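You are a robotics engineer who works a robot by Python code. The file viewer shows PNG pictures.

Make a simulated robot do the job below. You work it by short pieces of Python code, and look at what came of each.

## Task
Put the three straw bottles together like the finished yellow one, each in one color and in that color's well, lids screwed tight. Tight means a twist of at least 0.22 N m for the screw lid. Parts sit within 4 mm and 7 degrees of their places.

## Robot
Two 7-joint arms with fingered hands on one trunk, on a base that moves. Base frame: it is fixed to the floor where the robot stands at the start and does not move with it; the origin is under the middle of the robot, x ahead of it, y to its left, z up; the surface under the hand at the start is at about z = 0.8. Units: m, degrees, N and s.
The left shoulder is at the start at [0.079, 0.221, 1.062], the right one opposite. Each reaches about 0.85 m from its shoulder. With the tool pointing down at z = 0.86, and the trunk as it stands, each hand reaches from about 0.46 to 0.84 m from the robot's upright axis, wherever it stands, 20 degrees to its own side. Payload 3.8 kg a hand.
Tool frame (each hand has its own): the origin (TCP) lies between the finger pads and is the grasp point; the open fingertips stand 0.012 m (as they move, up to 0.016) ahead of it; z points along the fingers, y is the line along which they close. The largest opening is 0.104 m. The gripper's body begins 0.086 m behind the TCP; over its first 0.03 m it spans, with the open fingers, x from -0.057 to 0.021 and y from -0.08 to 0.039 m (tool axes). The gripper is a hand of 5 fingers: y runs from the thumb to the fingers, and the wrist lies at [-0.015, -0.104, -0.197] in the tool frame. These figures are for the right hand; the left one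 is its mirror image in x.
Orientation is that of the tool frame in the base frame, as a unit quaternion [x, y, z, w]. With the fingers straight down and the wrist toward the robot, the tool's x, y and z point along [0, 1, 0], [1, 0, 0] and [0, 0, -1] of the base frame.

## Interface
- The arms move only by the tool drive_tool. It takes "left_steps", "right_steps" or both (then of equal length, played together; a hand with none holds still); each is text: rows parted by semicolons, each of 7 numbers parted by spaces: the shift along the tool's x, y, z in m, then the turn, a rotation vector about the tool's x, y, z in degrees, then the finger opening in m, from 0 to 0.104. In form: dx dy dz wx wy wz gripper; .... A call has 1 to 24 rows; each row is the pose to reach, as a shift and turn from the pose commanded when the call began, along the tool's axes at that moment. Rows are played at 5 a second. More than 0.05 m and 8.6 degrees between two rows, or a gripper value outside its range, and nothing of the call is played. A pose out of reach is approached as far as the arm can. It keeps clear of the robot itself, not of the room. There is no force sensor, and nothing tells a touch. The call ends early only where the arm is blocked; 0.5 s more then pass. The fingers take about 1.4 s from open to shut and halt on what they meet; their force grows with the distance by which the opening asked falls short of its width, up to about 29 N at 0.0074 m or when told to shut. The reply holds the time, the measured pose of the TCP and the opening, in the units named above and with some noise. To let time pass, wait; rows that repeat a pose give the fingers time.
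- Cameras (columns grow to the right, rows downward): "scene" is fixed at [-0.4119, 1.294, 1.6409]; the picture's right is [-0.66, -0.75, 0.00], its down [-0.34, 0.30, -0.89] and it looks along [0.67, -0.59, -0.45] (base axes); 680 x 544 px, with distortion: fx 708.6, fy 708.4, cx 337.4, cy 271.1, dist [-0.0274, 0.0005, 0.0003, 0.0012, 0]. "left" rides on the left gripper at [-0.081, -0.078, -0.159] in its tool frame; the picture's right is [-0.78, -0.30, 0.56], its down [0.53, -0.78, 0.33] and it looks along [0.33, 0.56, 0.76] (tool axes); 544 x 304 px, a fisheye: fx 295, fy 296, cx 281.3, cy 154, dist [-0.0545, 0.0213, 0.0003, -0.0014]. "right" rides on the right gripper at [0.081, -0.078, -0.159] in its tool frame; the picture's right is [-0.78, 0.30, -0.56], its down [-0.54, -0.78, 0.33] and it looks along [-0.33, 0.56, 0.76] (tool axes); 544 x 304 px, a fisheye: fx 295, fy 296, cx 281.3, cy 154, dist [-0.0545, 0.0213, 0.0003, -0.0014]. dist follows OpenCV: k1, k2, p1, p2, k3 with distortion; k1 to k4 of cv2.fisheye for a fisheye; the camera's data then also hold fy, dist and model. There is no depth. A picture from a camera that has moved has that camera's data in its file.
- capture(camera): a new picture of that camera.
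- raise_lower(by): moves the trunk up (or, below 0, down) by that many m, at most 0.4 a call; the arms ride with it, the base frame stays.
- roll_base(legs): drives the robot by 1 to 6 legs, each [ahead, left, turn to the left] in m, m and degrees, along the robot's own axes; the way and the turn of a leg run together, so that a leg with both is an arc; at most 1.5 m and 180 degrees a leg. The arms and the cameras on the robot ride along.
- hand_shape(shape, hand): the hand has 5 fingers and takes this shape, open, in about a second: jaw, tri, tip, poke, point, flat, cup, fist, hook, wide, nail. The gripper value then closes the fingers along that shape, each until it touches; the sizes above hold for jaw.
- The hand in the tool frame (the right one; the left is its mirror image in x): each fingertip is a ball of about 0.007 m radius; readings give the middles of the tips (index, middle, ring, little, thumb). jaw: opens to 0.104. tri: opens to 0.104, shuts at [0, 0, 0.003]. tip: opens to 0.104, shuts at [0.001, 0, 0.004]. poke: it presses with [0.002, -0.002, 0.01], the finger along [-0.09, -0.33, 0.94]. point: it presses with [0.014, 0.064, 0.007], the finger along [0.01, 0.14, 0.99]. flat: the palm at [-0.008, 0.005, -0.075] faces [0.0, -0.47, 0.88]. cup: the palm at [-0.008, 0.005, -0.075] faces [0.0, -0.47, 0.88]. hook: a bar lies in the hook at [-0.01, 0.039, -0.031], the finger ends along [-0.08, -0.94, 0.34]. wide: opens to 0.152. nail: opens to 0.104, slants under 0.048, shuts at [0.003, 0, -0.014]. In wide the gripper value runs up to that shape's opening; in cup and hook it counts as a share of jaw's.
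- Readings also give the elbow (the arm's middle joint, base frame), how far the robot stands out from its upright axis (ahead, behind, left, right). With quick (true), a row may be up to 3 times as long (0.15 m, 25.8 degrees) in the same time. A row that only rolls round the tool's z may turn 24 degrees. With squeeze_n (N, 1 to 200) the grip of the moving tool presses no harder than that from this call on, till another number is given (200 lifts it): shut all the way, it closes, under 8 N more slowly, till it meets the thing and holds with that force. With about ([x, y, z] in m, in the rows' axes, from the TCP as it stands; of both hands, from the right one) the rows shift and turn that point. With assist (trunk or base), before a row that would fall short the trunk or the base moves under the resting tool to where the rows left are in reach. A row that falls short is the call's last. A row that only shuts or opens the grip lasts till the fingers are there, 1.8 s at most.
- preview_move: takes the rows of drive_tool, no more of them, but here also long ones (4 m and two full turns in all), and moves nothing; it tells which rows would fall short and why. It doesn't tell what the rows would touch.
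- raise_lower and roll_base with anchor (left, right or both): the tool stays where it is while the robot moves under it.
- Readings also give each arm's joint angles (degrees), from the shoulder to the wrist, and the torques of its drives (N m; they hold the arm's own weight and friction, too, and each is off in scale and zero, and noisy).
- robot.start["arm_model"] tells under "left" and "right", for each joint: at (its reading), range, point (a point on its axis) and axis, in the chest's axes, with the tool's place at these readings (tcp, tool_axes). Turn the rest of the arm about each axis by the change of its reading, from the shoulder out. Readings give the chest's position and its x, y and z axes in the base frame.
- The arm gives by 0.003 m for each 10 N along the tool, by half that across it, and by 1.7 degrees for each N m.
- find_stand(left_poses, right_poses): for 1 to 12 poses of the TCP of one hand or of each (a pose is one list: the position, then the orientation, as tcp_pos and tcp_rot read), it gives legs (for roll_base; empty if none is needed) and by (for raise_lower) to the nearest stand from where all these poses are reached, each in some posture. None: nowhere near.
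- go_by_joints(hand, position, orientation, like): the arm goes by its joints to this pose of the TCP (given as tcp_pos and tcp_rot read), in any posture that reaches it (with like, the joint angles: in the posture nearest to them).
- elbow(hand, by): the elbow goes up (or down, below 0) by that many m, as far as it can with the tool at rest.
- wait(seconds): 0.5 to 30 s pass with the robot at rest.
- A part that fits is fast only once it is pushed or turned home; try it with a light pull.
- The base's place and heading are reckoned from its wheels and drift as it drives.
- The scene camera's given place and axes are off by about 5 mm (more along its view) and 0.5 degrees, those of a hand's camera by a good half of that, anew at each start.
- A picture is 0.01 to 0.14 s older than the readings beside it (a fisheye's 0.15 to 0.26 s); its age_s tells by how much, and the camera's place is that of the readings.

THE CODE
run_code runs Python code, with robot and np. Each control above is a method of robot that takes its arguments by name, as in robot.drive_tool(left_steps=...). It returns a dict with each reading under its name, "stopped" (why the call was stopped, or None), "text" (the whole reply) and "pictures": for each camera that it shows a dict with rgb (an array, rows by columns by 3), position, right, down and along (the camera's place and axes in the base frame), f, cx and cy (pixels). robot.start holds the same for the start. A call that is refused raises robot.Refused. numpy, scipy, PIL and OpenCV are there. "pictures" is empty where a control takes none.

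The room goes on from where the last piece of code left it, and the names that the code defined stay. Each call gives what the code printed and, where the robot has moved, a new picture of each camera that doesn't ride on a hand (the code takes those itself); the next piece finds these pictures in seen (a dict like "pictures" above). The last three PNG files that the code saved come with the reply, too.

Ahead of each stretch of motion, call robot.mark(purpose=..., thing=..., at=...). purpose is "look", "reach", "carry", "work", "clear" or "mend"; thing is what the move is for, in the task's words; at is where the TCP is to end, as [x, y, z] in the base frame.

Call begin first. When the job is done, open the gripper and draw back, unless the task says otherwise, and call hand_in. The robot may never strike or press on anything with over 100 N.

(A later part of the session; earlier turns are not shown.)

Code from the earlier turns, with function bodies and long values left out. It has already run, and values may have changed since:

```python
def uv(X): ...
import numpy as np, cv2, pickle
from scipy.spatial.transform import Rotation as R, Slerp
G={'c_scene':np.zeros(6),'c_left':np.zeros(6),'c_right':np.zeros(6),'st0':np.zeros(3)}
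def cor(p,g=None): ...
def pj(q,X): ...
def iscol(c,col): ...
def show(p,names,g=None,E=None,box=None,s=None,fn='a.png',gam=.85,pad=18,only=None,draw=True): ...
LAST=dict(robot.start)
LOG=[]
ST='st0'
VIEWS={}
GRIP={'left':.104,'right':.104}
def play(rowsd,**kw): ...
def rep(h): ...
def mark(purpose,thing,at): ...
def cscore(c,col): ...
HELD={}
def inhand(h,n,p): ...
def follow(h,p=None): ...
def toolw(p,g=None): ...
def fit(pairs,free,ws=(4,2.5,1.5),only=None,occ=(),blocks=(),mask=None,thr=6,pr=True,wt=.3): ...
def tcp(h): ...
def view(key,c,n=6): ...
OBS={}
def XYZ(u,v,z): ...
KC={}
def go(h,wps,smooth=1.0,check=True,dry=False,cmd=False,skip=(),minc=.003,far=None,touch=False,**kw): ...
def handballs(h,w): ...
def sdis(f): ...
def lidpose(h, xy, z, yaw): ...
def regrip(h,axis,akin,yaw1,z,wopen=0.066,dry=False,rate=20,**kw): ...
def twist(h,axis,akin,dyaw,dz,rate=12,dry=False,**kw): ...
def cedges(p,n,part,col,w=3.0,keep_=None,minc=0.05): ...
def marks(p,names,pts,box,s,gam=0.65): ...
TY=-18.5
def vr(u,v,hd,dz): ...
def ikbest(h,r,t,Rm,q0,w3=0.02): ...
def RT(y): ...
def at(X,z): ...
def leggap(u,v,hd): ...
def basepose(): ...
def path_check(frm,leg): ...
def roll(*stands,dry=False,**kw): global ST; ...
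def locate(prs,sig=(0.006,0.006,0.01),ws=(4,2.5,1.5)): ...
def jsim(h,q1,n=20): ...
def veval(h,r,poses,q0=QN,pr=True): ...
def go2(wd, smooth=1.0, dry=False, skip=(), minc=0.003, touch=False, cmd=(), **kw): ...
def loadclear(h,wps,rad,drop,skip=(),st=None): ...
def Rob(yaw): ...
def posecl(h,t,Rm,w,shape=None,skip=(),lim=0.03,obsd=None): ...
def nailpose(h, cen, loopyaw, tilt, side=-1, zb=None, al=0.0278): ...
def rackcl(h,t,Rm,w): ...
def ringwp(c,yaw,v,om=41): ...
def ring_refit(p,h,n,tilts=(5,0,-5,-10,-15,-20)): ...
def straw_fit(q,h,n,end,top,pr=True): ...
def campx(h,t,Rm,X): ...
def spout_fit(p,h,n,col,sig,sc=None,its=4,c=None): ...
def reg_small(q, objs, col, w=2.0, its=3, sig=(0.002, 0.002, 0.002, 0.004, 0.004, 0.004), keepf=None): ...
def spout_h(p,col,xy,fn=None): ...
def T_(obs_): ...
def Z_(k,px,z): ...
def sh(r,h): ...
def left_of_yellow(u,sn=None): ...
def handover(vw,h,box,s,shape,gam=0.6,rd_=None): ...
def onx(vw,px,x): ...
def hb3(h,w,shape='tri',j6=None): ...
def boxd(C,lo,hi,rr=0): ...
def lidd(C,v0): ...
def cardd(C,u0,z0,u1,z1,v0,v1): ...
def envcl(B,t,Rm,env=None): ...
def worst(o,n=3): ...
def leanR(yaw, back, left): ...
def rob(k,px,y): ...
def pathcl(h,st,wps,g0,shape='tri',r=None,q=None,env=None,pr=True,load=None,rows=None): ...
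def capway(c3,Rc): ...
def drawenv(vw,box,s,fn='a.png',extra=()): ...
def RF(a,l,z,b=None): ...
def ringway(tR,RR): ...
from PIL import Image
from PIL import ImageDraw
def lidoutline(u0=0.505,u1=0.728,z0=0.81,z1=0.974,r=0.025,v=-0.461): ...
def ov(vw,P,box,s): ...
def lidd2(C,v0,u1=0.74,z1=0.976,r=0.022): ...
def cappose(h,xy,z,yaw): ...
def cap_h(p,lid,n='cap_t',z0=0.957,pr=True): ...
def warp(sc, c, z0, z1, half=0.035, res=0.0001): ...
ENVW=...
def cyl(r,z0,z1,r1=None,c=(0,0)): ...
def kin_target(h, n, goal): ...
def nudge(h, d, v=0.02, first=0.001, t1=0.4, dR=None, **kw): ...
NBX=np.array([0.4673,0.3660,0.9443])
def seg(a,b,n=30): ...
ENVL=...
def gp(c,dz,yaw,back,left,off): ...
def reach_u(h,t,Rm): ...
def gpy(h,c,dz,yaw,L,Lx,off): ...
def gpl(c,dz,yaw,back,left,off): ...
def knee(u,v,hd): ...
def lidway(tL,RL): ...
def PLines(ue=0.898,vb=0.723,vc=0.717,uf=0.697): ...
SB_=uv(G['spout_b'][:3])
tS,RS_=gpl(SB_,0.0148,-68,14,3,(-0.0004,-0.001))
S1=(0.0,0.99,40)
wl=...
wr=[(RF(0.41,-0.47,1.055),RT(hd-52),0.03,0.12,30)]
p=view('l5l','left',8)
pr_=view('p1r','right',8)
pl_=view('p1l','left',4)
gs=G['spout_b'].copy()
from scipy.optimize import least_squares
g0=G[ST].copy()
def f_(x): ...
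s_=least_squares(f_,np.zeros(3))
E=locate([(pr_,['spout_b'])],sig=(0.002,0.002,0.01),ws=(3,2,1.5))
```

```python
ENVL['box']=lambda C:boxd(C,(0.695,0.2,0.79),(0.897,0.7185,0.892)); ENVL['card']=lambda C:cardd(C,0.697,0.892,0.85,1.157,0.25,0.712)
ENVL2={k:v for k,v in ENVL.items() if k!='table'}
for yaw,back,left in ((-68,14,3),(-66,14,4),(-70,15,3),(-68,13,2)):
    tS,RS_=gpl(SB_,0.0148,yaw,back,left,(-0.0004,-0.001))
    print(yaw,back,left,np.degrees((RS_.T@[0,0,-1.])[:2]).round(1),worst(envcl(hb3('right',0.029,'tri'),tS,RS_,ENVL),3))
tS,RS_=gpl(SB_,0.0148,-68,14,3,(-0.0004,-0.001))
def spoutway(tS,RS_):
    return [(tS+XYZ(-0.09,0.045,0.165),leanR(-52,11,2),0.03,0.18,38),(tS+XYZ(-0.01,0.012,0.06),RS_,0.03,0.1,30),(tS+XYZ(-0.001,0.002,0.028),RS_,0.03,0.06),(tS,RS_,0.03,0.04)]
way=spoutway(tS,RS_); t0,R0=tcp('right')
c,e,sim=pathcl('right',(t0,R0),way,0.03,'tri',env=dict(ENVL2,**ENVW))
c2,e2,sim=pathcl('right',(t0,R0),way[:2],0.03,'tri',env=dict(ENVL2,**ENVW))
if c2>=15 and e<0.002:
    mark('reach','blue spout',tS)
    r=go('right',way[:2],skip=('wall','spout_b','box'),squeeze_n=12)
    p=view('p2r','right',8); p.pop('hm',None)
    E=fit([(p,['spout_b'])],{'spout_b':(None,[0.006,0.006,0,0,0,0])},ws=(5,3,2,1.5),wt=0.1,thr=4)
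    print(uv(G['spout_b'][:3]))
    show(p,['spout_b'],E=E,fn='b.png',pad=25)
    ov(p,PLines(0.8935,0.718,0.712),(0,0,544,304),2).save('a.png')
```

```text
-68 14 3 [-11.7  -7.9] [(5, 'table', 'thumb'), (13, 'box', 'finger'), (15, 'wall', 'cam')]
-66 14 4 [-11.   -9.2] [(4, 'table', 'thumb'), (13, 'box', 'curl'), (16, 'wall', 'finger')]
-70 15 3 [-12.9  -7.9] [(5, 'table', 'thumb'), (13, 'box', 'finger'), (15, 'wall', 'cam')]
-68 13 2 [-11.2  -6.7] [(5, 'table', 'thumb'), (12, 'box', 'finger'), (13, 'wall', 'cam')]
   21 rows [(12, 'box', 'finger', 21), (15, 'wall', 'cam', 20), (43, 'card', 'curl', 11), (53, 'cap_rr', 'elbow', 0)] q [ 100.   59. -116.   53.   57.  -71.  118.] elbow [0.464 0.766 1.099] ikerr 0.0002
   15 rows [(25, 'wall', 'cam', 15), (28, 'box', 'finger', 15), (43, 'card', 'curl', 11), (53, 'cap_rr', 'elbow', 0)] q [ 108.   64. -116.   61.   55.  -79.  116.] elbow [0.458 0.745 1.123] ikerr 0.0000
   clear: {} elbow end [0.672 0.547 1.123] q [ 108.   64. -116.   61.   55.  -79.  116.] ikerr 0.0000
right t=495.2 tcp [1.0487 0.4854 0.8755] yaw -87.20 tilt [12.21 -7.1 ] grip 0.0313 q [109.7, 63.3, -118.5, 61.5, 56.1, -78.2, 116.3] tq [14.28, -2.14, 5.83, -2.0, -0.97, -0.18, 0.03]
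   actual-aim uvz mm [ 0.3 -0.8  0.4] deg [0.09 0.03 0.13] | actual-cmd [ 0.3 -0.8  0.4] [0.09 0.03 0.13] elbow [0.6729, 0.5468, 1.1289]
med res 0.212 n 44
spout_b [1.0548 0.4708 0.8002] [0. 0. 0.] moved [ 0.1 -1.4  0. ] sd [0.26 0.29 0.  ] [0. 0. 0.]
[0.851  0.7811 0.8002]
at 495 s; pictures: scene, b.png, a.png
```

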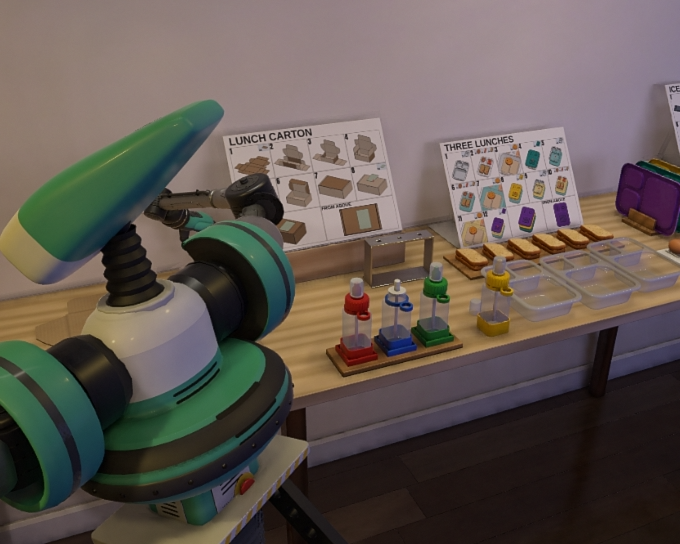

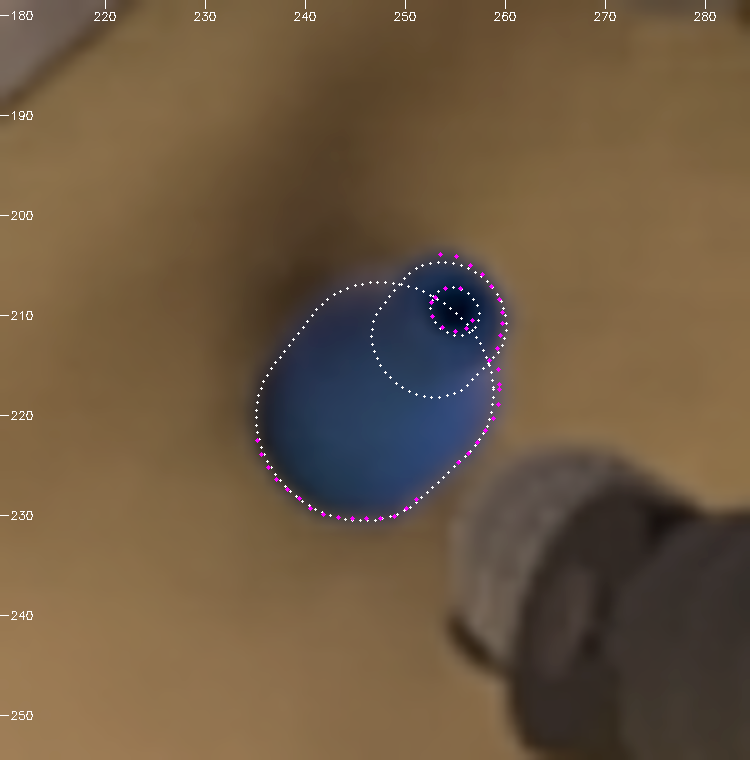

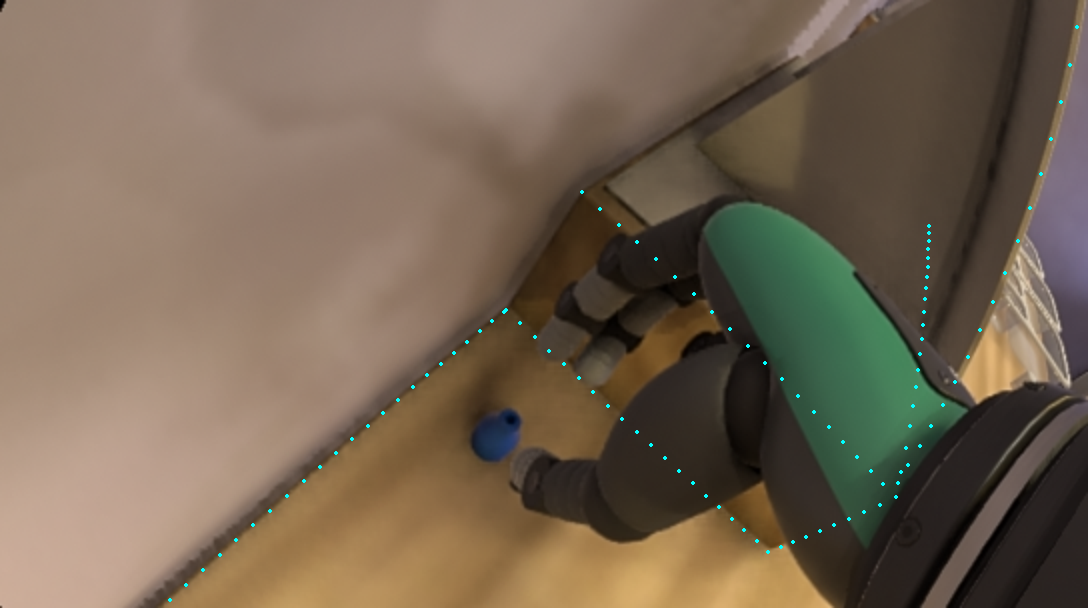

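```python
G['spout_bh']=np.r_[XYZ(0.851,0.7808,0.8000),0,0,0]; SB_=uv(G['spout_bh'][:3])
ENVL['box']=ENVL2['box']=lambda C:boxd(C,(0.695,0.2,0.79),(0.897,0.7172,0.892))
tS,RS_=gpl(SB_,0.0143,-68,14,3,(-0.0004,-0.001)); way=spoutway(tS,RS_)
c,e,sim=pathcl('right',tcp('right'),way[2:],0.03,'tri',env=ENVL)
r=go('right',way[2:],skip=('wall','spout_b','box'),far=False)
p=view('p3r','right',10); p.pop('hm',None)
E=fit([(p,['spout_bh'])],{'spout_bh':(None,[0.003,0.003,0.0005,0,0,0])},ws=(3,2,1.5),wt=0.1,thr=3)
t_,R_=toolw(p); print('spout mid in tool',R_.T@(G['spout_bh'][:3]+[0,0,0.0103]-t_))
ft=np.array(LAST['right_fingertips']); print('tips rel',[(uv(t_+R_@ft[i]-G['spout_bh'][:3])*1e3).round(1) for i in (0,1,4)])
show(p,['spout_bh'],E=E,fn='b.png',pad=25,gam=0.6)
print(G['d_spout']); print(sdis(spout_fit))
```

```text
9 rows [(4, 'table', 'thumb', 9), (12, 'box', 'finger', 8), (15, 'wall', 'cam', 6), (53, 'card', 'palm', 0)] q [ 100.   59. -119.   52.   59.  -70.  118.] elbow [0.465 0.768 1.103] ikerr 0.0002
   clear: {'card156': (28, 'curl', 9), 'card157': (23, 'curl', 9), 'card158': (26, 'curl', 9), 'card159': (23, 'finger', 9), 'card164': (22, 'curl', 9), 'card165': (17, 'curl', 9), 'card166': (21, 'curl', 9), 'card167': (17, 'finger', 9)} elbow end [0.687 0.565 1.103] q [ 100.   59. -119.   52.   59.  -70.  118.] ikerr 0.0002
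right t=497.3 tcp [1.054  0.471  0.8142] yaw -87.56 tilt [12.13 -7.04] grip 0.0312 q [99.4, 58.8, -117.3, 51.7, 58.3, -70.0, 117.8] tq [12.52, -0.43, 4.36, -2.76, -0.53, -0.11, 0.02]
   actual-aim uvz mm [-0.7  0.8 -0.4] deg [ 0.21  0.11 -0.23] | actual-cmd [-0.5  0.4 -0.2] [ 0.26  0.12 -0.15] elbow [0.6859, 0.5686, 1.1025]
med res 0.184 n 14
spout_bh [1.0546 0.472  0.8   ] [0. 0. 0.] moved [-0.2  1.6 -0. ] sd [0.35 0.49 0.5 ] [0. 0. 0.]
spout mid in tool [-0.0001 -0.0016  0.0038]
tips rel [array([ 16. , -20.1,  15.2]), array([  1.4, -26.9,  11.7]), array([-7. , 20.3,  8.8])]
[0.009  0.0126 0.0049 0.0276 0.0022 0.0091 0.0001]
opose G n [] call1 UNPACK_SEQUENCE:2 STORE_FAST_STORE_FAST:Ro, to pj cor p call1 LOAD_FAST_LOAD_FAST:to, Ro np .array|self #0 #0 G #'d_spout' [] #3 [] BUILD_LIST:3 call1 op@ op+ #None [] call2 #0 [] ->c0 darkc LOAD_FAST_LOAD_FAST:p, c POP_JUMP_IF_NOT_NONE:to L1 c0 JUMP_FORWARD:to L2 c #5 #('r',) CALL_KW:3 ->c G n [] .copy|self call0 ->prior BUILD_LIST:0 ->pts range its call1 GET_ITER: EXTENDED_ARG:1 FOR_ITER:to L15 ->it opose G n [] call1 UNPACK_SEQUENCE:2 STORE_FAST_STORE_FAST:Ro, to pj cor p call1 LOAD_FAST_LOAD_FAST:to, Ro np .array|self BUILD_LIST:0 #(0, 0, 0.004) LIST_EXTEND:1 call1 op@ op+ #None [] call2 #0 [] ->cb pb2 LOAD_FAST_LOAD_FAST:p, n c call3 BUILD_LIST:1 ->bl BUILD_LIST:0 ->pts it #0 COMPARE_OP:bool(>) EXTENDED_ARG:1 POP_JUMP_IF_FALSE:to L12 np .array|self cedges LOAD_FAST_LOAD_FAST:p, n #'out' col #2.5 #('w',) CALL_KW:5 call1 ->a1 np .array|self cedges LOAD_FAST_LOAD_FAST:p, n #'tip' col #2.5 #('w',) CALL_KW:5 call1 ->a2 len a1 call1 TO_BOOL: POP_JUMP_IF_FALSE:to L6 a1 h #'left' COMPARE_OP:bool(==) POP_JUMP_IF_FALSE:to L4 a1 #None #None BUILD_SLICE:2 #0 BUILD_TUPLE:2 [] cb #0 [] #2 op+ COMPARE_OP:> JUMP_FORWARD:to L5 a1 #None #None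 BUILD_SLICE:2 #0 BUILD_TUPLE:2 [] cb #0 [] #2 op- COMPARE_OP:< a1 #None #None BUILD_SLICE:2 #1 BUILD_TUPLE:2 [] cb #1 [] #7 op+ COMPARE_OP:< op& [] ->a1 len a1 call1 TO_BOOL: POP_JUMP_IF_FALSE:to L7 bl .append|self hb2 LOAD_FAST_LOAD_FAST:p, n #'out' a1 #0.5 call5 call1 POP_TOP: pts list a1 call1 op+= ->pts len a2 call1 TO_BOOL: POP_JUMP_IF_FALSE:to L8 bl .append|self hb2 LOAD_FAST_LOAD_FAST:p, n #'tip' a2 #0.7 call5 call1 POP_TOP: pts list a2 call1 op+= ->pts sc POP_JUMP_IF_NONE:to L12 #('out', 'tip') GET_ITER: FOR_ITER:to L11 ->part cedges LOAD_FAST_LOAD_FAST:sc, n part col #1.5 #('w',) CALL_KW:5 ->a3 len a3 call1 TO_BOOL: POP_JUMP_IF_TRUE:to L10 JUMP_BACKWARD:to L9 L10::bl .append|self hb2 LOAD_FAST_LOAD_FAST:sc, n part a3 #0.6 call5 call1 POP_TOP: JUMP_BACKWARD:to L9 L11::END_FOR POP_TOP: L12::it #0 COMPARE_OP:bool(>) POP_JUMP_IF_FALSE:to L13 list sig call1 JUMP_FORWARD:to L14 L13::0 #(0.004, 0.004, 1e-05, 0, 1e-05, 1e-05) LIST_EXTEND:1 L14::s_ solve2 LOAD_FAST_LOAD_FAST:bl, n prior s_ BUILD_TUPLE:2 BUILD_MAP:1 call2 UNPACK_SEQUENCE:2 ->g ->SD G .update|self g call1 POP_TOP: EXTENDED_ARG:1 JUMP_BACKWARD:to L3 L15::END_FOR POP_TOP: print n G n [] #None #3 BINARY_SLICE: np .degrees|self G n [] #4 #None BINARY_SLICE: call1 #'sd' np .round|self np .array|self LOAD_FAST_CHECK:SD n [] call1 BUILD_LIST:0 #(1000.0, 1000.0, 1000.0, 57, 57, 57) LIST_EXTEND:1 op* #2 call2 #'npts' len pts call1 call7 POP_TOP: inhand LOAD_FAST_LOAD_FAST:h, n p call3 POP_TOP: np .array|self LOAD_FAST_LOAD_FAST:pts, c BUILD_LIST:1 op+ call1 RETURN_VALUE:
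at 497 s; pictures: scene, b.png
```

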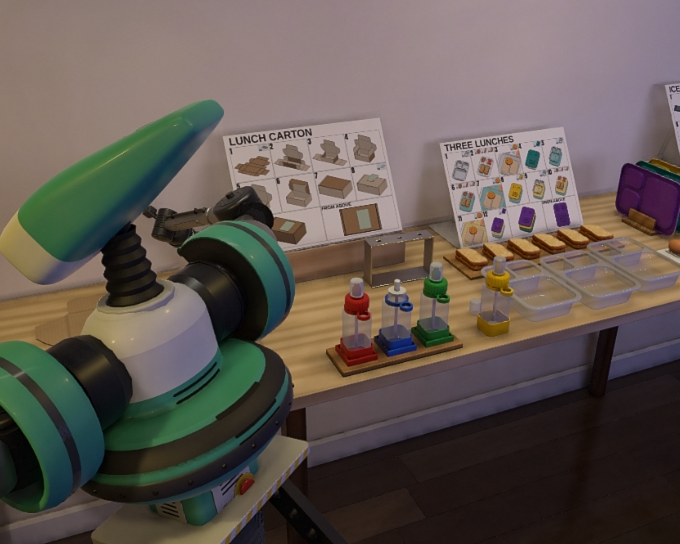

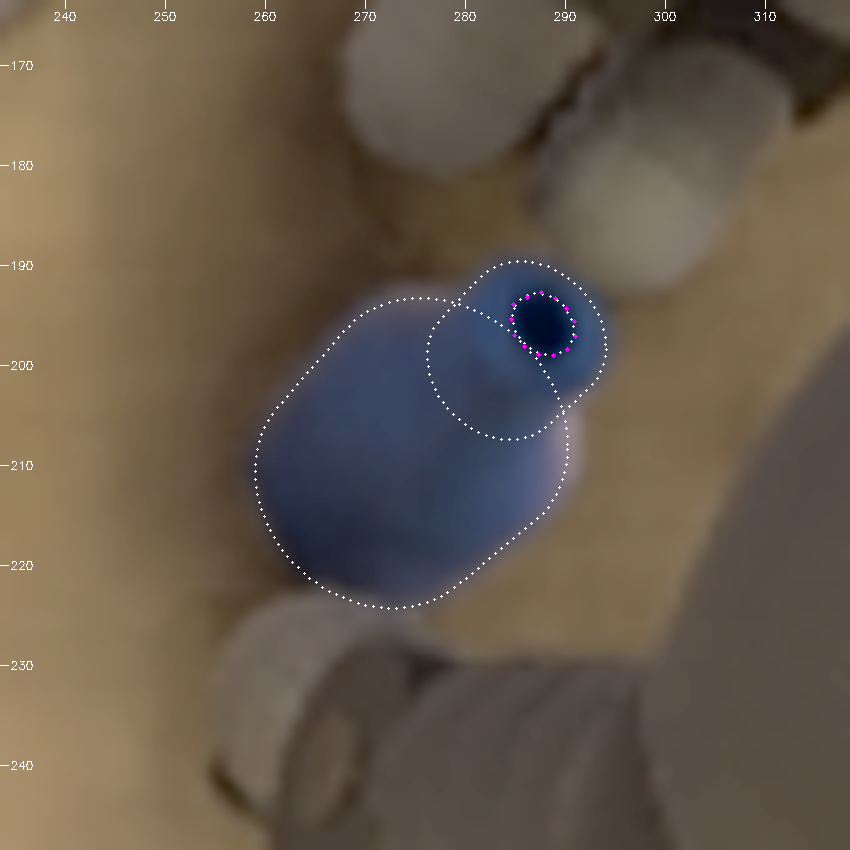

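```python
t_,R_=tcp('right')
d=R_.T@np.array([0,0,-0.0011])+np.array([0,-0.0005,0])
play({'right':np.array([np.r_[d,0,0,0,0.024],np.r_[d,0,0,0,0.0]])},squeeze_n=12)
KC.pop('right',None); rep('right'); print(GRIP,LAST['right_fingertips'])
p=view('p4r','right',10); p.pop('hm',None)
HELD['right']=('spout_bh',None,None)
print(sdis(cedges)[:700])
show(p,['spout_bh'],fn='b.png',pad=25,gam=0.6)
```

```text
right t=498.5 tcp [1.0544 0.4704 0.8129] yaw -87.60 tilt [12.09 -7.17] grip 0.0184 q [99.1, 58.5, -117.3, 51.3, 58.3, -69.9, 117.9] tq [14.69, -0.4, 5.09, -2.61, -0.84, -0.16, 0.02]
{'left': 0.0, 'right': 0.0} [[0.0078, 0.0145, 0.0027], [-0.0087, 0.0144, 0.0021], [-0.0255, -0.0062, -0.0636], [-0.0358, -0.0077, -0.0679], [0.0007, -0.0106, 0.0014]]
MAKE_CELL:x cor p call1 ->q shapes n G call2 ->sh phull LOAD_FAST_LOAD_FAST:q, sh part [] #0 [] #0 [] call2 UNPACK_SEQUENCE:2 STORE_FAST_STORE_FAST:V, eq sh .items|self call0 GET_ITER: LOAD_FAST_AND_CLEAR:k LOAD_FAST_AND_CLEAR:v SWAP:3 BUILD_LIST:0 SWAP:2 GET_ITER: FOR_ITER:to L7 UNPACK_SEQUENCE:2 STORE_FAST_STORE_FAST:k, v LOAD_FAST_LOAD_FAST:k, part COMPARE_OP:bool(!=) POP_JUMP_IF_TRUE:to L4 JUMP_BACKWARD:to L2 v #1 [] TO_BOOL: POP_JUMP_IF_TRUE:to L6 JUMP_BACKWARD:to L2 phull LOAD_FAST_LOAD_FAST:q, v #0 [] #0 [] call2 #1 [] LIST_APPEND:2 JUMP_BACKWARD:to L2 END_FOR: POP_TOP: ->others ->k ->v p #'rgb' [] .astype|self float call1 ->img BUILD_LIST:0 ->out np .roll|self V #-1 #0 call3 V op- ->
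at 498 s; pictures: scene, b.png
```

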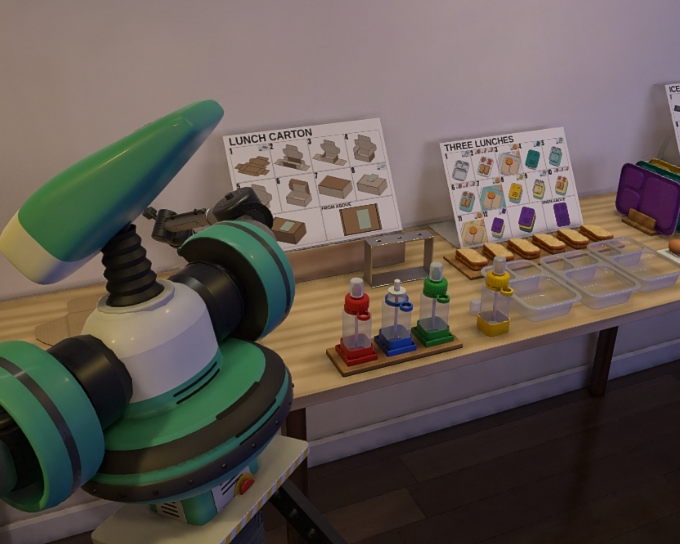

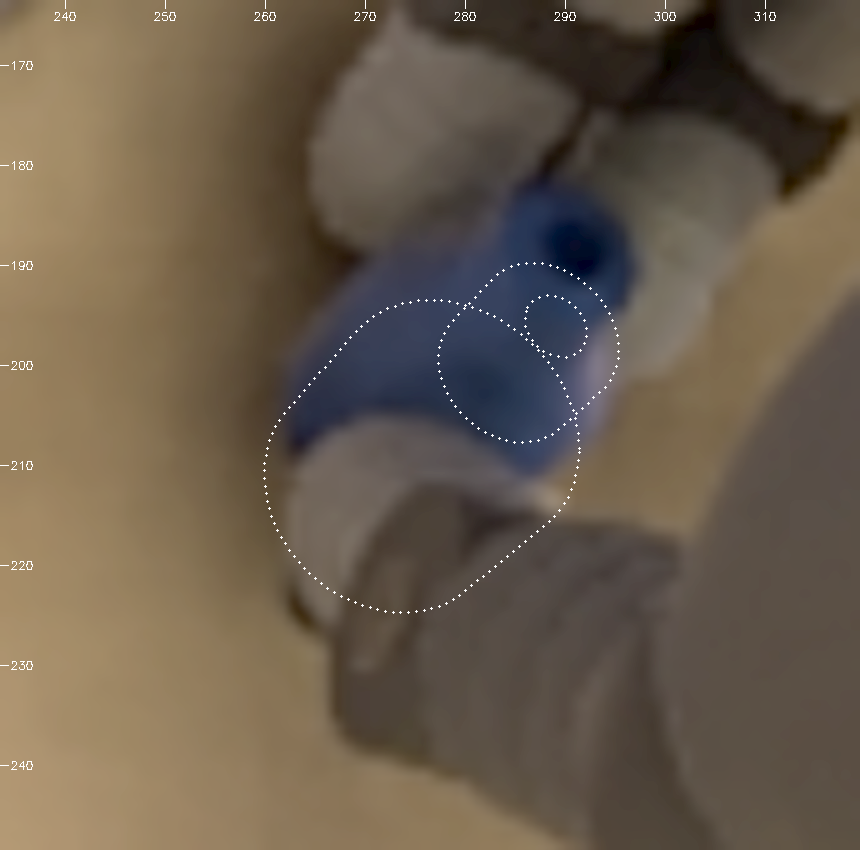

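```python
c_=robot.capture(camera='right'); print({k:c_[k] for k in c_ if k.startswith('right_') and k.split('_')[1] in ('grip','fingertips','tcp')})
p=view('p5r','right',12); p.pop('hm',None)
print(sdis(cedges)[700:2200])
show(p,['spout_bh'],fn='b.png',pad=25,gam=0.6,draw=False)
```

```text
{}
seg np .linalg .norm|self seg #1 #('axis',) CALL_KW:2 ->Ls np .r_ #0 np .cumsum|self Ls call1 BUILD_TUPLE:2 [] ->cum np .arange|self #0 cum #-1 [] #1.0 call3 GET_ITER: EXTENDED_ARG:1 FOR_ITER:to L19 ->s_ np .searchsorted|self cum s_ #'right' #('side',) CALL_KW:3 #1 op- ->i V i [] seg i [] s_ cum i [] op- op* Ls i [] op/ op+ STORE_DEREF:x np .array|self seg i #1 BUILD_TUPLE:2 [] seg i #0 BUILD_TUPLE:2 [] UNARY_NEGATIVE: BUILD_LIST:2 call1 Ls i [] op/ ->nv any x BUILD_TUPLE:1 #<code object <genexpr> at 0x7f5a71eefc30, file "code134", line 10> MAKE_FUNCTION: SET_FUNCTION_ATTRIBUTE:closure others GET_ITER: call0 call1 TO_BOOL: POP_JUMP_IF_FALSE:to L10 JUMP_BACKWARD:to L9 L10::np .arange|self w UNARY_NEGATIVE: #1.5 op- w #1.51 op+ #0.25 call3 ->ts x ts #None #None BUILD_SLICE:2 #None BUILD_TUPLE:2 [] nv op* op+ ->pts np .stack|self range #3 call1 GET_ITER: LOAD_FAST_AND_CLEAR:k SWAP:2 L11::0 SWAP:2 GET_ITER: L12::to L13 ->k map_coordinates img #Ellipsis k BUILD_TUPLE:2 [] pts #None #None BUILD_SLICE:2 #1 BUILD_TUPLE:2 [] pts #None #None BUILD_SLICE:2 #0 BUILD_TUPLE:2 [] BUILD_LIST:2 #1 #'nearest' #('order', 'mode') CALL_KW:4 LIST_APPEND:2 JUMP_BACKWARD:to L12 L13::END_FOR POP_TOP: L14::2 ->k #-1 call2 ->c cscore c col call2 ->sc_ sc_ #None #-12 BINARY_SLICE: sc_ #12 #None BINARY_SLICE: op- ->d np .argmax|self d call1 ->j d j [] minc COMPARE_OP:bool(<) POP_JUMP_IF_TRUE:to L15 iscol c j [] col call2 TO_BOOL: POP_JUMP_IF_FALSE:to L15 iscol c j #12 op+ [] col call2 TO_BOOL: POP_JUMP_I
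at 498 s; pictures: b.png
```

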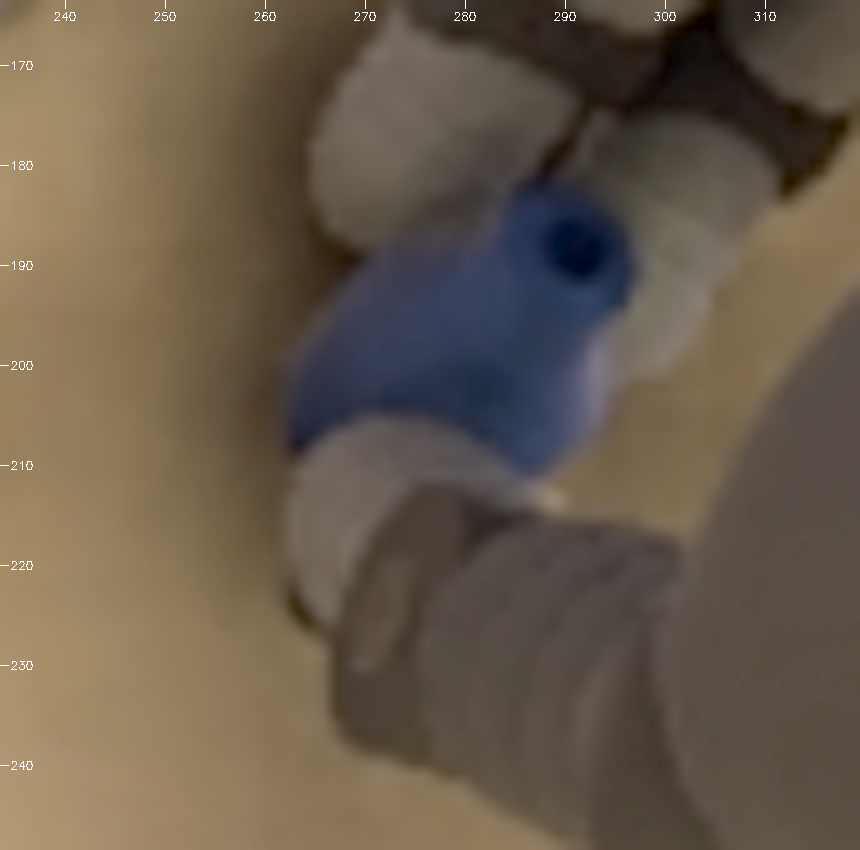

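```python
for x in LOG:
    if 340<x.get('clock',0)<385 and x['left_grip_width']<0.015: print(x['clock'],x['left_tcp_pos'],x['left_grip_width'],[x['left_fingertips'][i] for i in (0,1,4)])
print(sdis(cscore)); print(sdis(iscol))
inhand('right','spout_bh',p)
pts=spout_fit(p,'right','spout_bh','b',[0.004,0.004,0.0004,0,0.03,0.03],c=np.array([290.8,188.3]))
marks(p,['spout_bh'],pts,(245,165,315,230),12).save('b.png')
```

```text
374.5 [0.6765, 0.3261, 0.8134] 0.0085 [[-0.009, 0.0123, 0.0052], [0.0087, 0.0108, 0.0039], [0.0007, -0.0153, 0.0039]]
377.9 [0.4414, 0.2713, 0.9897] 0.0073 [[-0.0095, 0.0113, 0.0049], [0.0087, 0.0088, 0.0028], [-0.0012, -0.0132, 0.0021]]
380.4 [0.4445, 0.2727, 0.9657] 0.0067 [[-0.0095, 0.0113, 0.0049], [0.0099, 0.0087, 0.003], [0.0013, -0.0131, 0.0035]]
381.4 [0.4434, 0.2735, 0.9673] 0.0107 [[-0.0089, 0.0137, 0.0047], [0.0091, 0.0112, 0.0028], [0.0008, -0.0157, 0.0029]]
c .sum|self #-1 call1 #3 op+ ->s c #(Ellipsis, 0) [] s op/ c #(Ellipsis, 1) [] s op/ c #(Ellipsis, 2) [] s op/ c #(Ellipsis, 2) [] UNARY_NEGATIVE: s op/ #('r', 'g', 'b', 'y') BUILD_CONST_KEY_MAP:4 col [] RETURN_VALUE:
c #(Ellipsis, 0) [] #1 op+ c #(Ellipsis, 1) [] #1 op+ c #(Ellipsis, 2) [] #1 op+ STORE_FAST_STORE_FAST:b, g_ ->r col #'r' COMPARE_OP:bool(==) POP_JUMP_IF_FALSE:to L1 r #2.3 g_ op* COMPARE_OP:> r #2.3 b op* COMPARE_OP:> op& RETURN_VALUE: col #'g' COMPARE_OP:bool(==) POP_JUMP_IF_FALSE:to L2 g_ #1.12 r op* COMPARE_OP:> g_ #1.6 b op* COMPARE_OP:> op& RETURN_VALUE: col #'b' COMPARE_OP:bool(==) POP_JUMP_IF_FALSE:to L3 b #1.35 r op* COMPARE_OP:> b #1.1 g_ op* COMPARE_OP:> op& RETURN_VALUE: col #'y' COMPARE_OP:bool(==) POP_JUMP_IF_FALSE:to L4 r #4 b op* COMPARE_OP:> g_ #2.7 b op* COMPARE_OP:> op& RETURN_VALUE: RETURN_CONST:None
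in hand spout_bh [-0.0024 -0.0034  0.0124] yaw 87.57 axis [11.67  7.84]
spout_bh [1.055  0.4665 0.8   ] [ 1.1242 -0.0873] sd [0.17 0.5  0.4  0.   1.01 0.48] npts 36
in hand spout_bh [-0.0024  0.0021  0.0131] yaw 87.56 axis [11.51  8.94]
Traceback (most recent call last):
  File "code362", line 6, in <module>
    marks(p,['spout_bh'],pts,(245,165,315,230),12).save('b.png')
    ^^^^^^^^^^^^^^^^^^^^^^^^^^^^^^^^^^^^^^^^^^^^^^^^^^^
AttributeError: 'numpy.ndarray' object has no attribute 'save'. Did you mean: 'ravel'?
at 498 s; pictures: tmp.png
```

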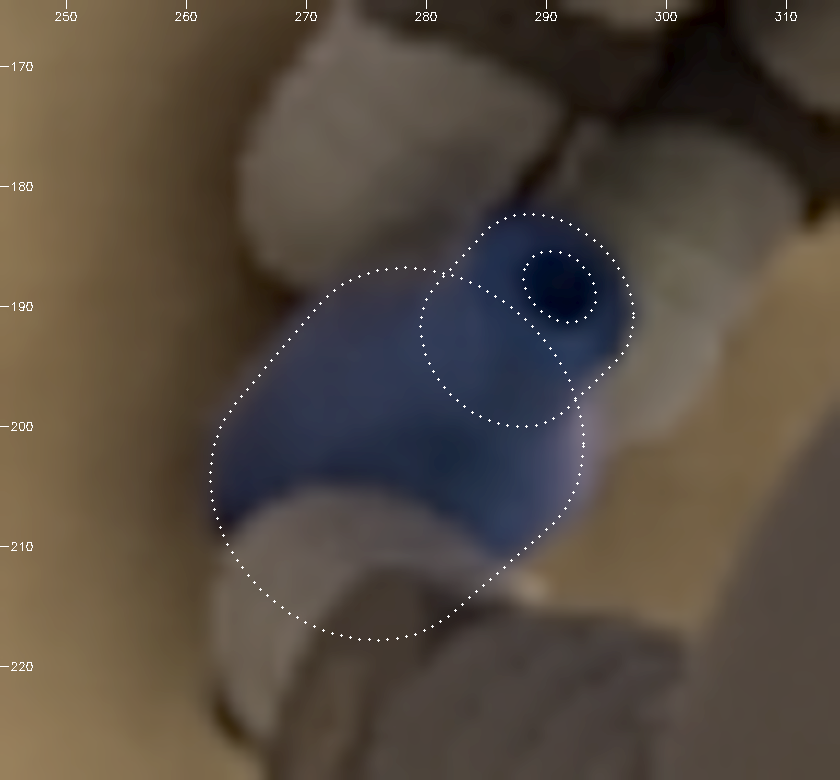

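```python
OBS.pop('spout_b',None)
# how the green lid's strokes stood to the shoulder
for x in LOG:
    if 325<x.get('clock',0)<368 and x['left_tcp_pos'][2]<0.97 and abs(x['left_tcp_pos'][0]-0.44)<0.03:
        Rm=R.from_quat(x['left_tcp_rot']).as_matrix(); w=np.array(x['left_tcp_pos'])+Rm@[0.015,-0.104,-0.197]
        s_=np.array(x['chest position'])+np.array(x['chest axes']).T@[0.0397,0.221,0]
        print(x['clock'],round(np.degrees(np.arctan2(Rm[1,1],Rm[0,1]))-TY),x['left_joint angles'],'sh',uv(s_).round(3),'d',np.linalg.norm(w-s_).round(3),x['left_grip_width'],x['robot x, y, heading'])
print(sdis(twist)); print(sdis(regrip))
```

```text
332.9 87 [115.7, 57.7, -117.3, 132.5, 68.8, -105.2, 145.1] sh [0.003 0.278 1.182] d 0.305 0.0375 [0.0371, 0.0454, -3.4]
334.2 88 [115.3, 57.0, -117.4, 131.7, 69.0, -105.6, 144.8] sh [0.003 0.278 1.182] d 0.309 0.0375 [0.0372, 0.0453, -3.4]
338.0 -104 [110.8, 68.4, -114.8, 102.2, 131.2, -79.1, -94.7] sh [0.001 0.277 1.185] d 0.437 0.0369 [0.0372, 0.0454, -3.4]
343.7 88 [106.4, 57.5, -110.2, 129.9, 65.6, -108.1, 143.1] sh [0.001 0.277 1.189] d 0.319 0.0405 [0.0372, 0.0454, -3.4]
347.6 -102 [105.3, 70.0, -110.4, 102.7, 129.1, -78.0, -93.2] sh [-0.001  0.276  1.195] d 0.435 0.0392 [0.0372, 0.0454, -3.4]
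352.9 88 [100.9, 58.0, -105.8, 129.4, 63.2, -109.8, 142.3] sh [0.001 0.277 1.195] d 0.319 0.0408 [0.0372, 0.0454, -3.4]
356.7 -102 [104.3, 69.9, -109.4, 102.7, 128.7, -78.0, -93.2] sh [0.    0.276 1.196] d 0.434 0.0378 [0.0372, 0.0454, -3.4]
362.4 88 [102.7, 57.8, -107.4, 129.6, 64.0, -109.2, 142.8] sh [0.    0.275 1.192] d 0.32 0.0391 [0.0372, 0.0454, -3.4]
366.8 -98 [106.2, 71.4, -111.8, 104.1, 128.6, -74.9, -89.6] sh [-0.001  0.276  1.194] d 0.429 0.0359 [0.0372, 0.0454, -3.4]
KC h [] UNPACK_SEQUENCE:2 STORE_FAST_STORE_FAST:p0, R0 yawof R0 call1 ->y0 ramp LOAD_FAST_LOAD_FAST:dyaw, rate min #6.0 rate call2 #('first',) CALL_KW:3 ->ys LOAD_FAST_LOAD_FAST:p0, R0 np .r_ akin #None #2 BINARY_SLICE: #0 BUILD_TUPLE:2 [] op@ op+ ->c0 BUILD_LIST:0 ->poses enumerate ys call1 GET_ITER: FOR_ITER:to L2 UNPACK_SEQUENCE:2 STORE_FAST_STORE_FAST:i, y min #1 i #1 op+ #5 op/ call2 ->b Rdown LOAD_FAST_LOAD_FAST:y0, y op+ call1 ->Rm np .r_ c0 #None #2 BINARY_SLICE: np .array|self axis #None #2 BINARY_SLICE: call1 c0 #None #2 BINARY_SLICE: op- b op* op+ c0 #2 [] LOAD_FAST_LOAD_FAST:dz, y op* dyaw op/ op+ BUILD_TUPLE:2 [] ->c poses .append|self c Rm np .r_ akin #None #2 BINARY_SLICE: #0 BUILD_TUPLE:2 [] op@ op- Rm BUILD_TUPLE:2 call1 POP_TOP: JUMP_BACKWARD:to L1 END_FOR: POP_TOP: runrows h rel_rows LOAD_FAST_LOAD_FAST:h, poses GRIP h [] BUILD_LIST:1 len poses call1 op* call3 poses #-1 [] dry BUILD_TUPLE:4 BUILD_MAP:0 kw DICT_MERGE:1 CALL_FUNCTION_EX:1 RETURN_VALUE:
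KC h [] UNPACK_SEQUENCE:2 STORE_FAST_STORE_FAST:p0, R0 yawof R0 call1 ->y0 LOAD_FAST_LOAD_FAST:y0, yaw1 COMPARE_OP:bool(>) POP_JUMP_IF_FALSE:to L2 y0 #360 op-= STORE_FAST_LOAD_FAST:y0, y0 yaw1 COMPARE_OP:bool(>) POP_JUMP_IF_FALSE:to L2 JUMP_BACKWARD:to L1 y0 ramp LOAD_FAST_LOAD_FAST:yaw1, y0 op- rate call2 op+ ->ys np .r_ axis #None #2 BINARY_SLICE: z BUILD_TUPLE:2 [] Rdown yaw1 call1 np .r_ akin #None #2 BINARY_SLICE: #0 BUILD_TUPLE:2 [] op@ op- ->tend np .r_ axis #None #2 BINARY_SLICE: z BUILD_TUPLE:2 [] ->tmid LOAD_FAST_LOAD_FAST:p0, R0 BUILD_TUPLE:2 BUILD_LIST:1 ys #None #-1 BINARY_SLICE: GET_ITER: LOAD_FAST_AND_CLEAR:y SWAP:2 BUILD_LIST:0 SWAP:2 GET_ITER: FOR_ITER:to L5 STORE_FAST_LOAD_FAST:y, tmid Rdown y call1 BUILD_TUPLE:2 LIST_APPEND:2 JUMP_BACKWARD:to L4 END_FOR: POP_TOP: SWAP:2 ->y op+ tend Rdown yaw1 call1 BUILD_TUPLE:2 BUILD_LIST:1 #2 op* op+ ->poses wopen BUILD_LIST:1 len poses call1 #1 op- op* #0.0 BUILD_LIST:1 op+ ->gs runrows h rel_rows h poses gs call3 poses #-1 [] dry BUILD_TUPLE:4 BUILD_MAP:0 kw DICT_MERGE:1 CALL_FUNCTION_EX:1 RETURN_VALUE: SWAP:2 POP_TOP: SWAP:2 ->y RERAISE:0
at 498 s; pictures: none, as the robot has not moved
```

```python
cb=np.r_[NBX[:2],0.9445]
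def tiltpose(h,z,yawT,xy=None): return lidpose(h,NBX if xy is None else xy,z,TY+yawT)
cap2=uv(G['cap_2'][:3]); print(cap2)
def evalstand(st,dz):
    r_=vr(*st,dz); s_=sh(r_,'left'); out=[]
    for tilt in (0,1):
        q=np.array([106,58,-112,130,65,-108,143.]); mins=[]
        for y in (88,60,30,0,-40,-75,-104):
            t,Rm=(at(cb,0.9445),RT(y)) if not tilt else tiltpose('left',0.937,y)
            qq=q.copy(); qq[2]=-112
            q,e=ikbest('left',r_,t,Rm,qq,w3=0.3)
            mins.append((q.round(0).astype(int),round(e,1),np.linalg.norm(reach_u('left',t,Rm)-s_)))
        out.append(mins)
    print(st,dz,'sh',s_,'knee',knee(*st),'leg',round(leggap(*st),3))
    for m in out: print('    first',m[0][0],m[0][1],'last',m[-1][0],m[-1][1],'j4max',max(x[0][3] for x in m),'j6min',min(x[0][5] for x in m),'dmin %.3f'%min(x[2] for x in m),'err',max(x[1] for x in m))
    sr=sh(r_,'right')
    print('    right dist spout',[round(np.linalg.norm(reach_u('right',*lidpose('right',NBX,0.976,TY+y))-sr),3) for y in (20,45,70)],'cap',[round(np.linalg.norm(reach_u('right',XYZ(cap2[0],cap2[1],0.822),RT(y))-sr),3) for y in (90,110)])
for st in [(-0.02,0.15,15),(-0.05,0.15,15),(-0.05,0.1,15),(-0.05,0.05,15),(-0.02,0.05,25),(-0.05,0.2,25),(-0.08,0.15,10)]:
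    evalstand(st,0.046)
evalstand((0.0,0.15,15),0.12)
```

```text
[0.395  0.252  0.8002]
(-0.02, 0.15, 15) 0.046 sh [-0.017  0.38   1.113] knee 0.074 leg 0.322
    first [ 127   54 -112  128   79 -110  140] 0.0 last [ 123   67 -112  101  135  -85  -89] 0.0 j4max 142 j6min -110 dmin 0.260 err 0.0
    first [ 128   61 -112  137   71 -107  148] 0.0 last [ 121   58 -112   93  138  -94  -83] 0.0 j4max 144 j6min -107 dmin 0.251 err 0.0
    right dist spout [np.float64(0.462), np.float64(0.444), np.float64(0.462)] cap [np.float64(0.381), np.float64(0.415)]
(-0.05, 0.15, 15) 0.046 sh [-0.047  0.38   1.113] knee 0.104 leg 0.336
    first [ 126   50 -112  121   79 -108  138] 0.0 last [ 121   61 -112   94  137  -85  -91] 0.0 j4max 136 j6min -108 dmin 0.288 err 0.0
    first [ 127   56 -112  130   71 -105  146] 0.0 last [ 120   52 -112   85  140  -95  -85] 0.0 j4max 138 j6min -105 dmin 0.280 err 0.0
    right dist spout [np.float64(0.471), np.float64(0.457), np.float64(0.478)] cap [np.float64(0.406), np.float64(0.441)]
(-0.05, 0.1, 15) 0.046 sh [-0.047  0.33   1.113] knee 0.104 leg 0.38
    first [ 125   58 -112  120   73 -108  129] 0.0 last [ 121   62 -112   87  136  -91  -97] 0.0 j4max 133 j6min -108 dmin 0.305 err 0.0
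    first [ 126   65 -112  129   65 -104  137] 0.0 last [ 119   54 -112   78  138 -100  -91] 0.0 j4max 135 j6min -104 dmin 0.293 err 0.0
    right dist spout [np.float64(0.519), np.float64(0.502), np.float64(0.52)] cap [np.float64(0.432), np.float64(0.466)]
(-0.05, 0.05, 15) 0.046 sh [-0.047  0.28   1.113] knee 0.104 leg 0.425
    first [ 125   64 -112  117   68 -105  121] 0.0 last [ 120   62 -112   78  135  -97 -104] 0.0 j4max 128 j6min -105 dmin 0.329 err 0.0
    first [ 126   72 -112  126   61 -101  127] 0.0 last [ 117   53 -112   68  136 -106  -98] 0.0 j4max 131 j6min -106 dmin 0.315 err 0.0
    right dist spout [np.float64(0.566), np.float64(0.548), np.float64(0.564)] cap [np.float64(0.462), np.float64(0.495)]
(-0.02, 0.05, 25) 0.046 sh [-0.057  0.277  1.113] knee 0.063 leg 0.416
    first [ 124   52 -112  115   71 -101  121] 0.0 last [ 118   50 -112   75  138  -96 -107] 0.0 j4max 125 j6min -101 dmin 0.339 err 0.0
    first [ 126   60 -112  124   63  -96  129] 0.0 last [ 116   41 -112   64  139 -106 -101] 0.0 j4max 128 j6min -106 dmin 0.325 err 0.0
    right dist spout [np.float64(0.53), np.float64(0.506), np.float64(0.516)] cap [np.float64(0.401), np.float64(0.434)]
(-0.05, 0.2, 25) 0.046 sh [-0.087  0.427  1.113] knee 0.093 leg 0.329
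    first [ 127   26 -112  112   87 -103  142] 0.0 last [ 120   40 -112   89  143  -80  -91] 0.0 j4max 130 j6min -103 dmin 0.319 err 0.0
    first [ 129   32 -112  121   79  -99  152] 0.0 last [ 118   32 -112   78  145  -91  -85] 0.0 j4max 133 j6min -99 dmin 0.304 err 0.0
    right dist spout [np.float64(0.392), np.float64(0.377), np.float64(0.4)] cap [np.float64(0.346), np.float64(0.381)]
(-0.08, 0.15, 10) 0.046 sh [-0.057  0.378  1.113] knee 0.142 leg 0.355
    first [ 125   54 -112  119   77 -110  137] 0.0 last [ 121   64 -112   91  136  -87  -91] 0.0 j4max 134 j6min -110 dmin 0.298 err 0.0
    first [ 126   61 -112  128   69 -107  145] 0.0 last [ 119   56 -112   82  139  -96  -85] 0.0 j4max 136 j6min -107 dmin 0.290 err 0.0
    right dist spout [np.float64(0.497), np.float64(0.488), np.float64(0.514)] cap [np.float64(0.45), np.float64(0.486)]
(0.0, 0.15, 15) 0.12 sh [-0.023  0.373  1.196] knee 0.054 leg 0.313
    first [ 106   54 -112  126   66 -106  143] 0.0 last [ 106   65 -112   98  131  -78  -96] 0.0 j4max 140 j6min -106 dmin 0.271 err 0.0
    first [ 106   61 -112  135   56 -104  151] 0.0 last [ 105   57 -112   90  133  -88  -89] 0.0 j4max 142 j6min -104 dmin 0.262 err 0.0
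    right dist spout [np.float64(0.47), np.float64(0.452), np.float64(0.47)] cap [np.float64(0.417), np.float64(0.449)]
at 498 s; pictures: none, as the robot has not moved
```

```python
def sweep(f,w,ys=range(90,-106,-5),model='hb3'):
    best=[]
    for y in ys:
        t,Rm=f(y)
        B=hb3('left',w,'tri') if model=='hb3' else handballs('left',w)
        m=worst(envcl(B,t,Rm,ENVW),1)[0]; best.append((m[0],y,m[1],m[2]))
    return sorted(best)[:3]
for model in ('hb3','old'):
    print(model)
    print(' tilted',sweep(lambda y:tiltpose('left',0.933,y),0.04,model=model))
    print(' closed',sweep(lambda y:(at(cb,0.943),RT(y)),0.04,model=model))
    for w in (0.058,0.062,0.066): print(' open',w,sweep(lambda y:(at(cb,0.944),RT(y)),w,model=model))
print([(x['clock'],x['left_fingertips']) for x in LOG if 343<x.get('clock',0)<344])
```

```text
hb3
 tilted [(5, 25, 'cap_rr', 'curl'), (5, 30, 'cap_rr', 'curl'), (7, 20, 'cap_rr', 'curl')]
 closed [(13, -105, 'bottle_g_lid', 'finger'), (13, -100, 'bottle_g_lid', 'finger'), (13, -95, 'bottle_g_lid', 'finger')]
 open 0.058 [(5, -105, 'bottle_g_lid', 'finger'), (5, -100, 'bottle_g_lid', 'finger'), (5, -95, 'bottle_g_lid', 'finger')]
 open 0.062 [(3, -105, 'bottle_g_lid', 'finger'), (3, -100, 'bottle_g_lid', 'finger'), (3, -95, 'bottle_g_lid', 'finger')]
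 open 0.066 [(1, -105, 'bottle_g_lid', 'finger'), (1, -100, 'bottle_g_lid', 'finger'), (1, -95, 'bottle_g_lid', 'finger')]
old
 tilted [(3, 25, 'cap_rr', 'curl'), (3, 30, 'cap_rr', 'curl'), (4, 35, 'cap_rr', 'curl')]
 closed [(12, 35, 'cap_rr', 'curl'), (13, 30, 'cap_rr', 'curl'), (13, 40, 'cap_rr', 'curl')]
 open 0.058 [(12, -105, 'bottle_g_lid', 'finger'), (12, -100, 'bottle_g_lid', 'finger'), (12, -95, 'bottle_g_lid', 'finger')]
 open 0.062 [(10, -80, 'bottle_g_lid', 'finger'), (11, -105, 'bottle_g_lid', 'finger'), (11, -100, 'bottle_g_lid', 'finger')]
 open 0.066 [(9, -100, 'bottle_g_lid', 'finger'), (9, -85, 'bottle_g_lid', 'finger'), (9, -80, 'bottle_g_lid', 'finger')]
[(343.7, [[-0.009, 0.0253, 0.0038], [0.0078, 0.0264, 0.0033], [0.0251, -0.0067, -0.0612], [0.036, -0.0078, -0.0665], [-0.0004, -0.0288, 0.0031]])]
at 498 s; pictures: none, as the robot has not moved
```

```python
def drawballs(vw,B,t,Rm,box,s,sel=None):
    im=Image.fromarray((255*(vw['rgb']/255.)**0.6).astype('uint8')).crop(box).resize(((box[2]-box[0])*s,(box[3]-box[1])*s),Image.BICUBIC); dr=ImageDraw.Draw(im)
    q=cor(vw); pos=np.array(q['position'])
    for n,c,r in B:
        if sel and n not in sel: continue
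        C=t+Rm@c; d=C-pos; d/=np.linalg.norm(d); e1=np.cross(d,[0,0,1.]); e1/=np.linalg.norm(e1); e2=np.cross(d,e1)
        P=np.array([C+r*(np.cos(a)*e1+np.sin(a)*e2) for a in np.linspace(0,2*np.pi,25)])
        px=pj(q,P); dr.line([((x+.5-box[0])*s,(y+.5-box[1])*s) for x,y in px],fill={'finger':(0,255,255),'curl':(255,255,0),'thumb':(255,0,255)}.get(n,(255,255,255)))
    return im
v_=VIEWS['l3l']; t_,R_=toolw(v_)
drawballs(v_,hb3('left',0.064,'tri'),t_,R_,(150,80,340,300),5,('finger','curl','thumb')).save('a.png')
drawballs(v_,handballs('left',0.064),t_,R_,(150,80,340,300),5,('finger','curl','thumb')).save('b.png')
print([k for k in VIEWS if k.endswith('r') and (k.startswith('lg') or k.startswith('sp'))],[k for k in VIEWS if k.startswith('o') or k.startswith('s')])
```

```text
['lg7r', 'sp4r', 'sp5r', 'sp6r', 'sp7r'] ['s1', 's5', 's6', 'sd3', 'se3', 'se4', 'se5', 'se6', 'se7', 'sf2', 'sf3', 'sf5', 'sf6', 'sg0', 'sg1', 'sg3', 'sg4', 'sg5', 'sh1', 'sh3', 'sh4', 'oh4', 'sh5', 'oh5', 'sh6', 'sh7', 'oh7', 'sh8', 'oh8', 'sh9', 'sh10', 'sh11', 'sh12', 'oh12', 'sh13', 'oi3', 'si3', 'oi4', 'si4', 'si5', 'si6', 'si7', 'sj3', 'sj4', 'sj5', 'sj6', 'sj7', 'sk0', 'ok1', 'sk1', 's3h', 's3g', 'sg2', 'sg6', 'sg7', 'sg8', 'slg7', 'slg8', 'slg9', 'slg10', 'slg11', 'slg12', 'sp1', 'sp2', 'sp3', 'sp4', 'ssp4', 'sp4r', 'sp5', 'ssp5', 'sp5r', 'sp6', 'ssp6', 'sp6r', 'sp7', 'ssp7', 'sp7r', 'sgd', 'sx1', 'sy2', 'sy3', 'scg1', 'scg2', 'scg3', 'scg4', 'scg5', 'sb1', 'sb2', 'sb3', 'sb4', 'sb5', 'sb6', 'sb7', 'sb8']
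at 498 s; pictures: a.png, b.png
```

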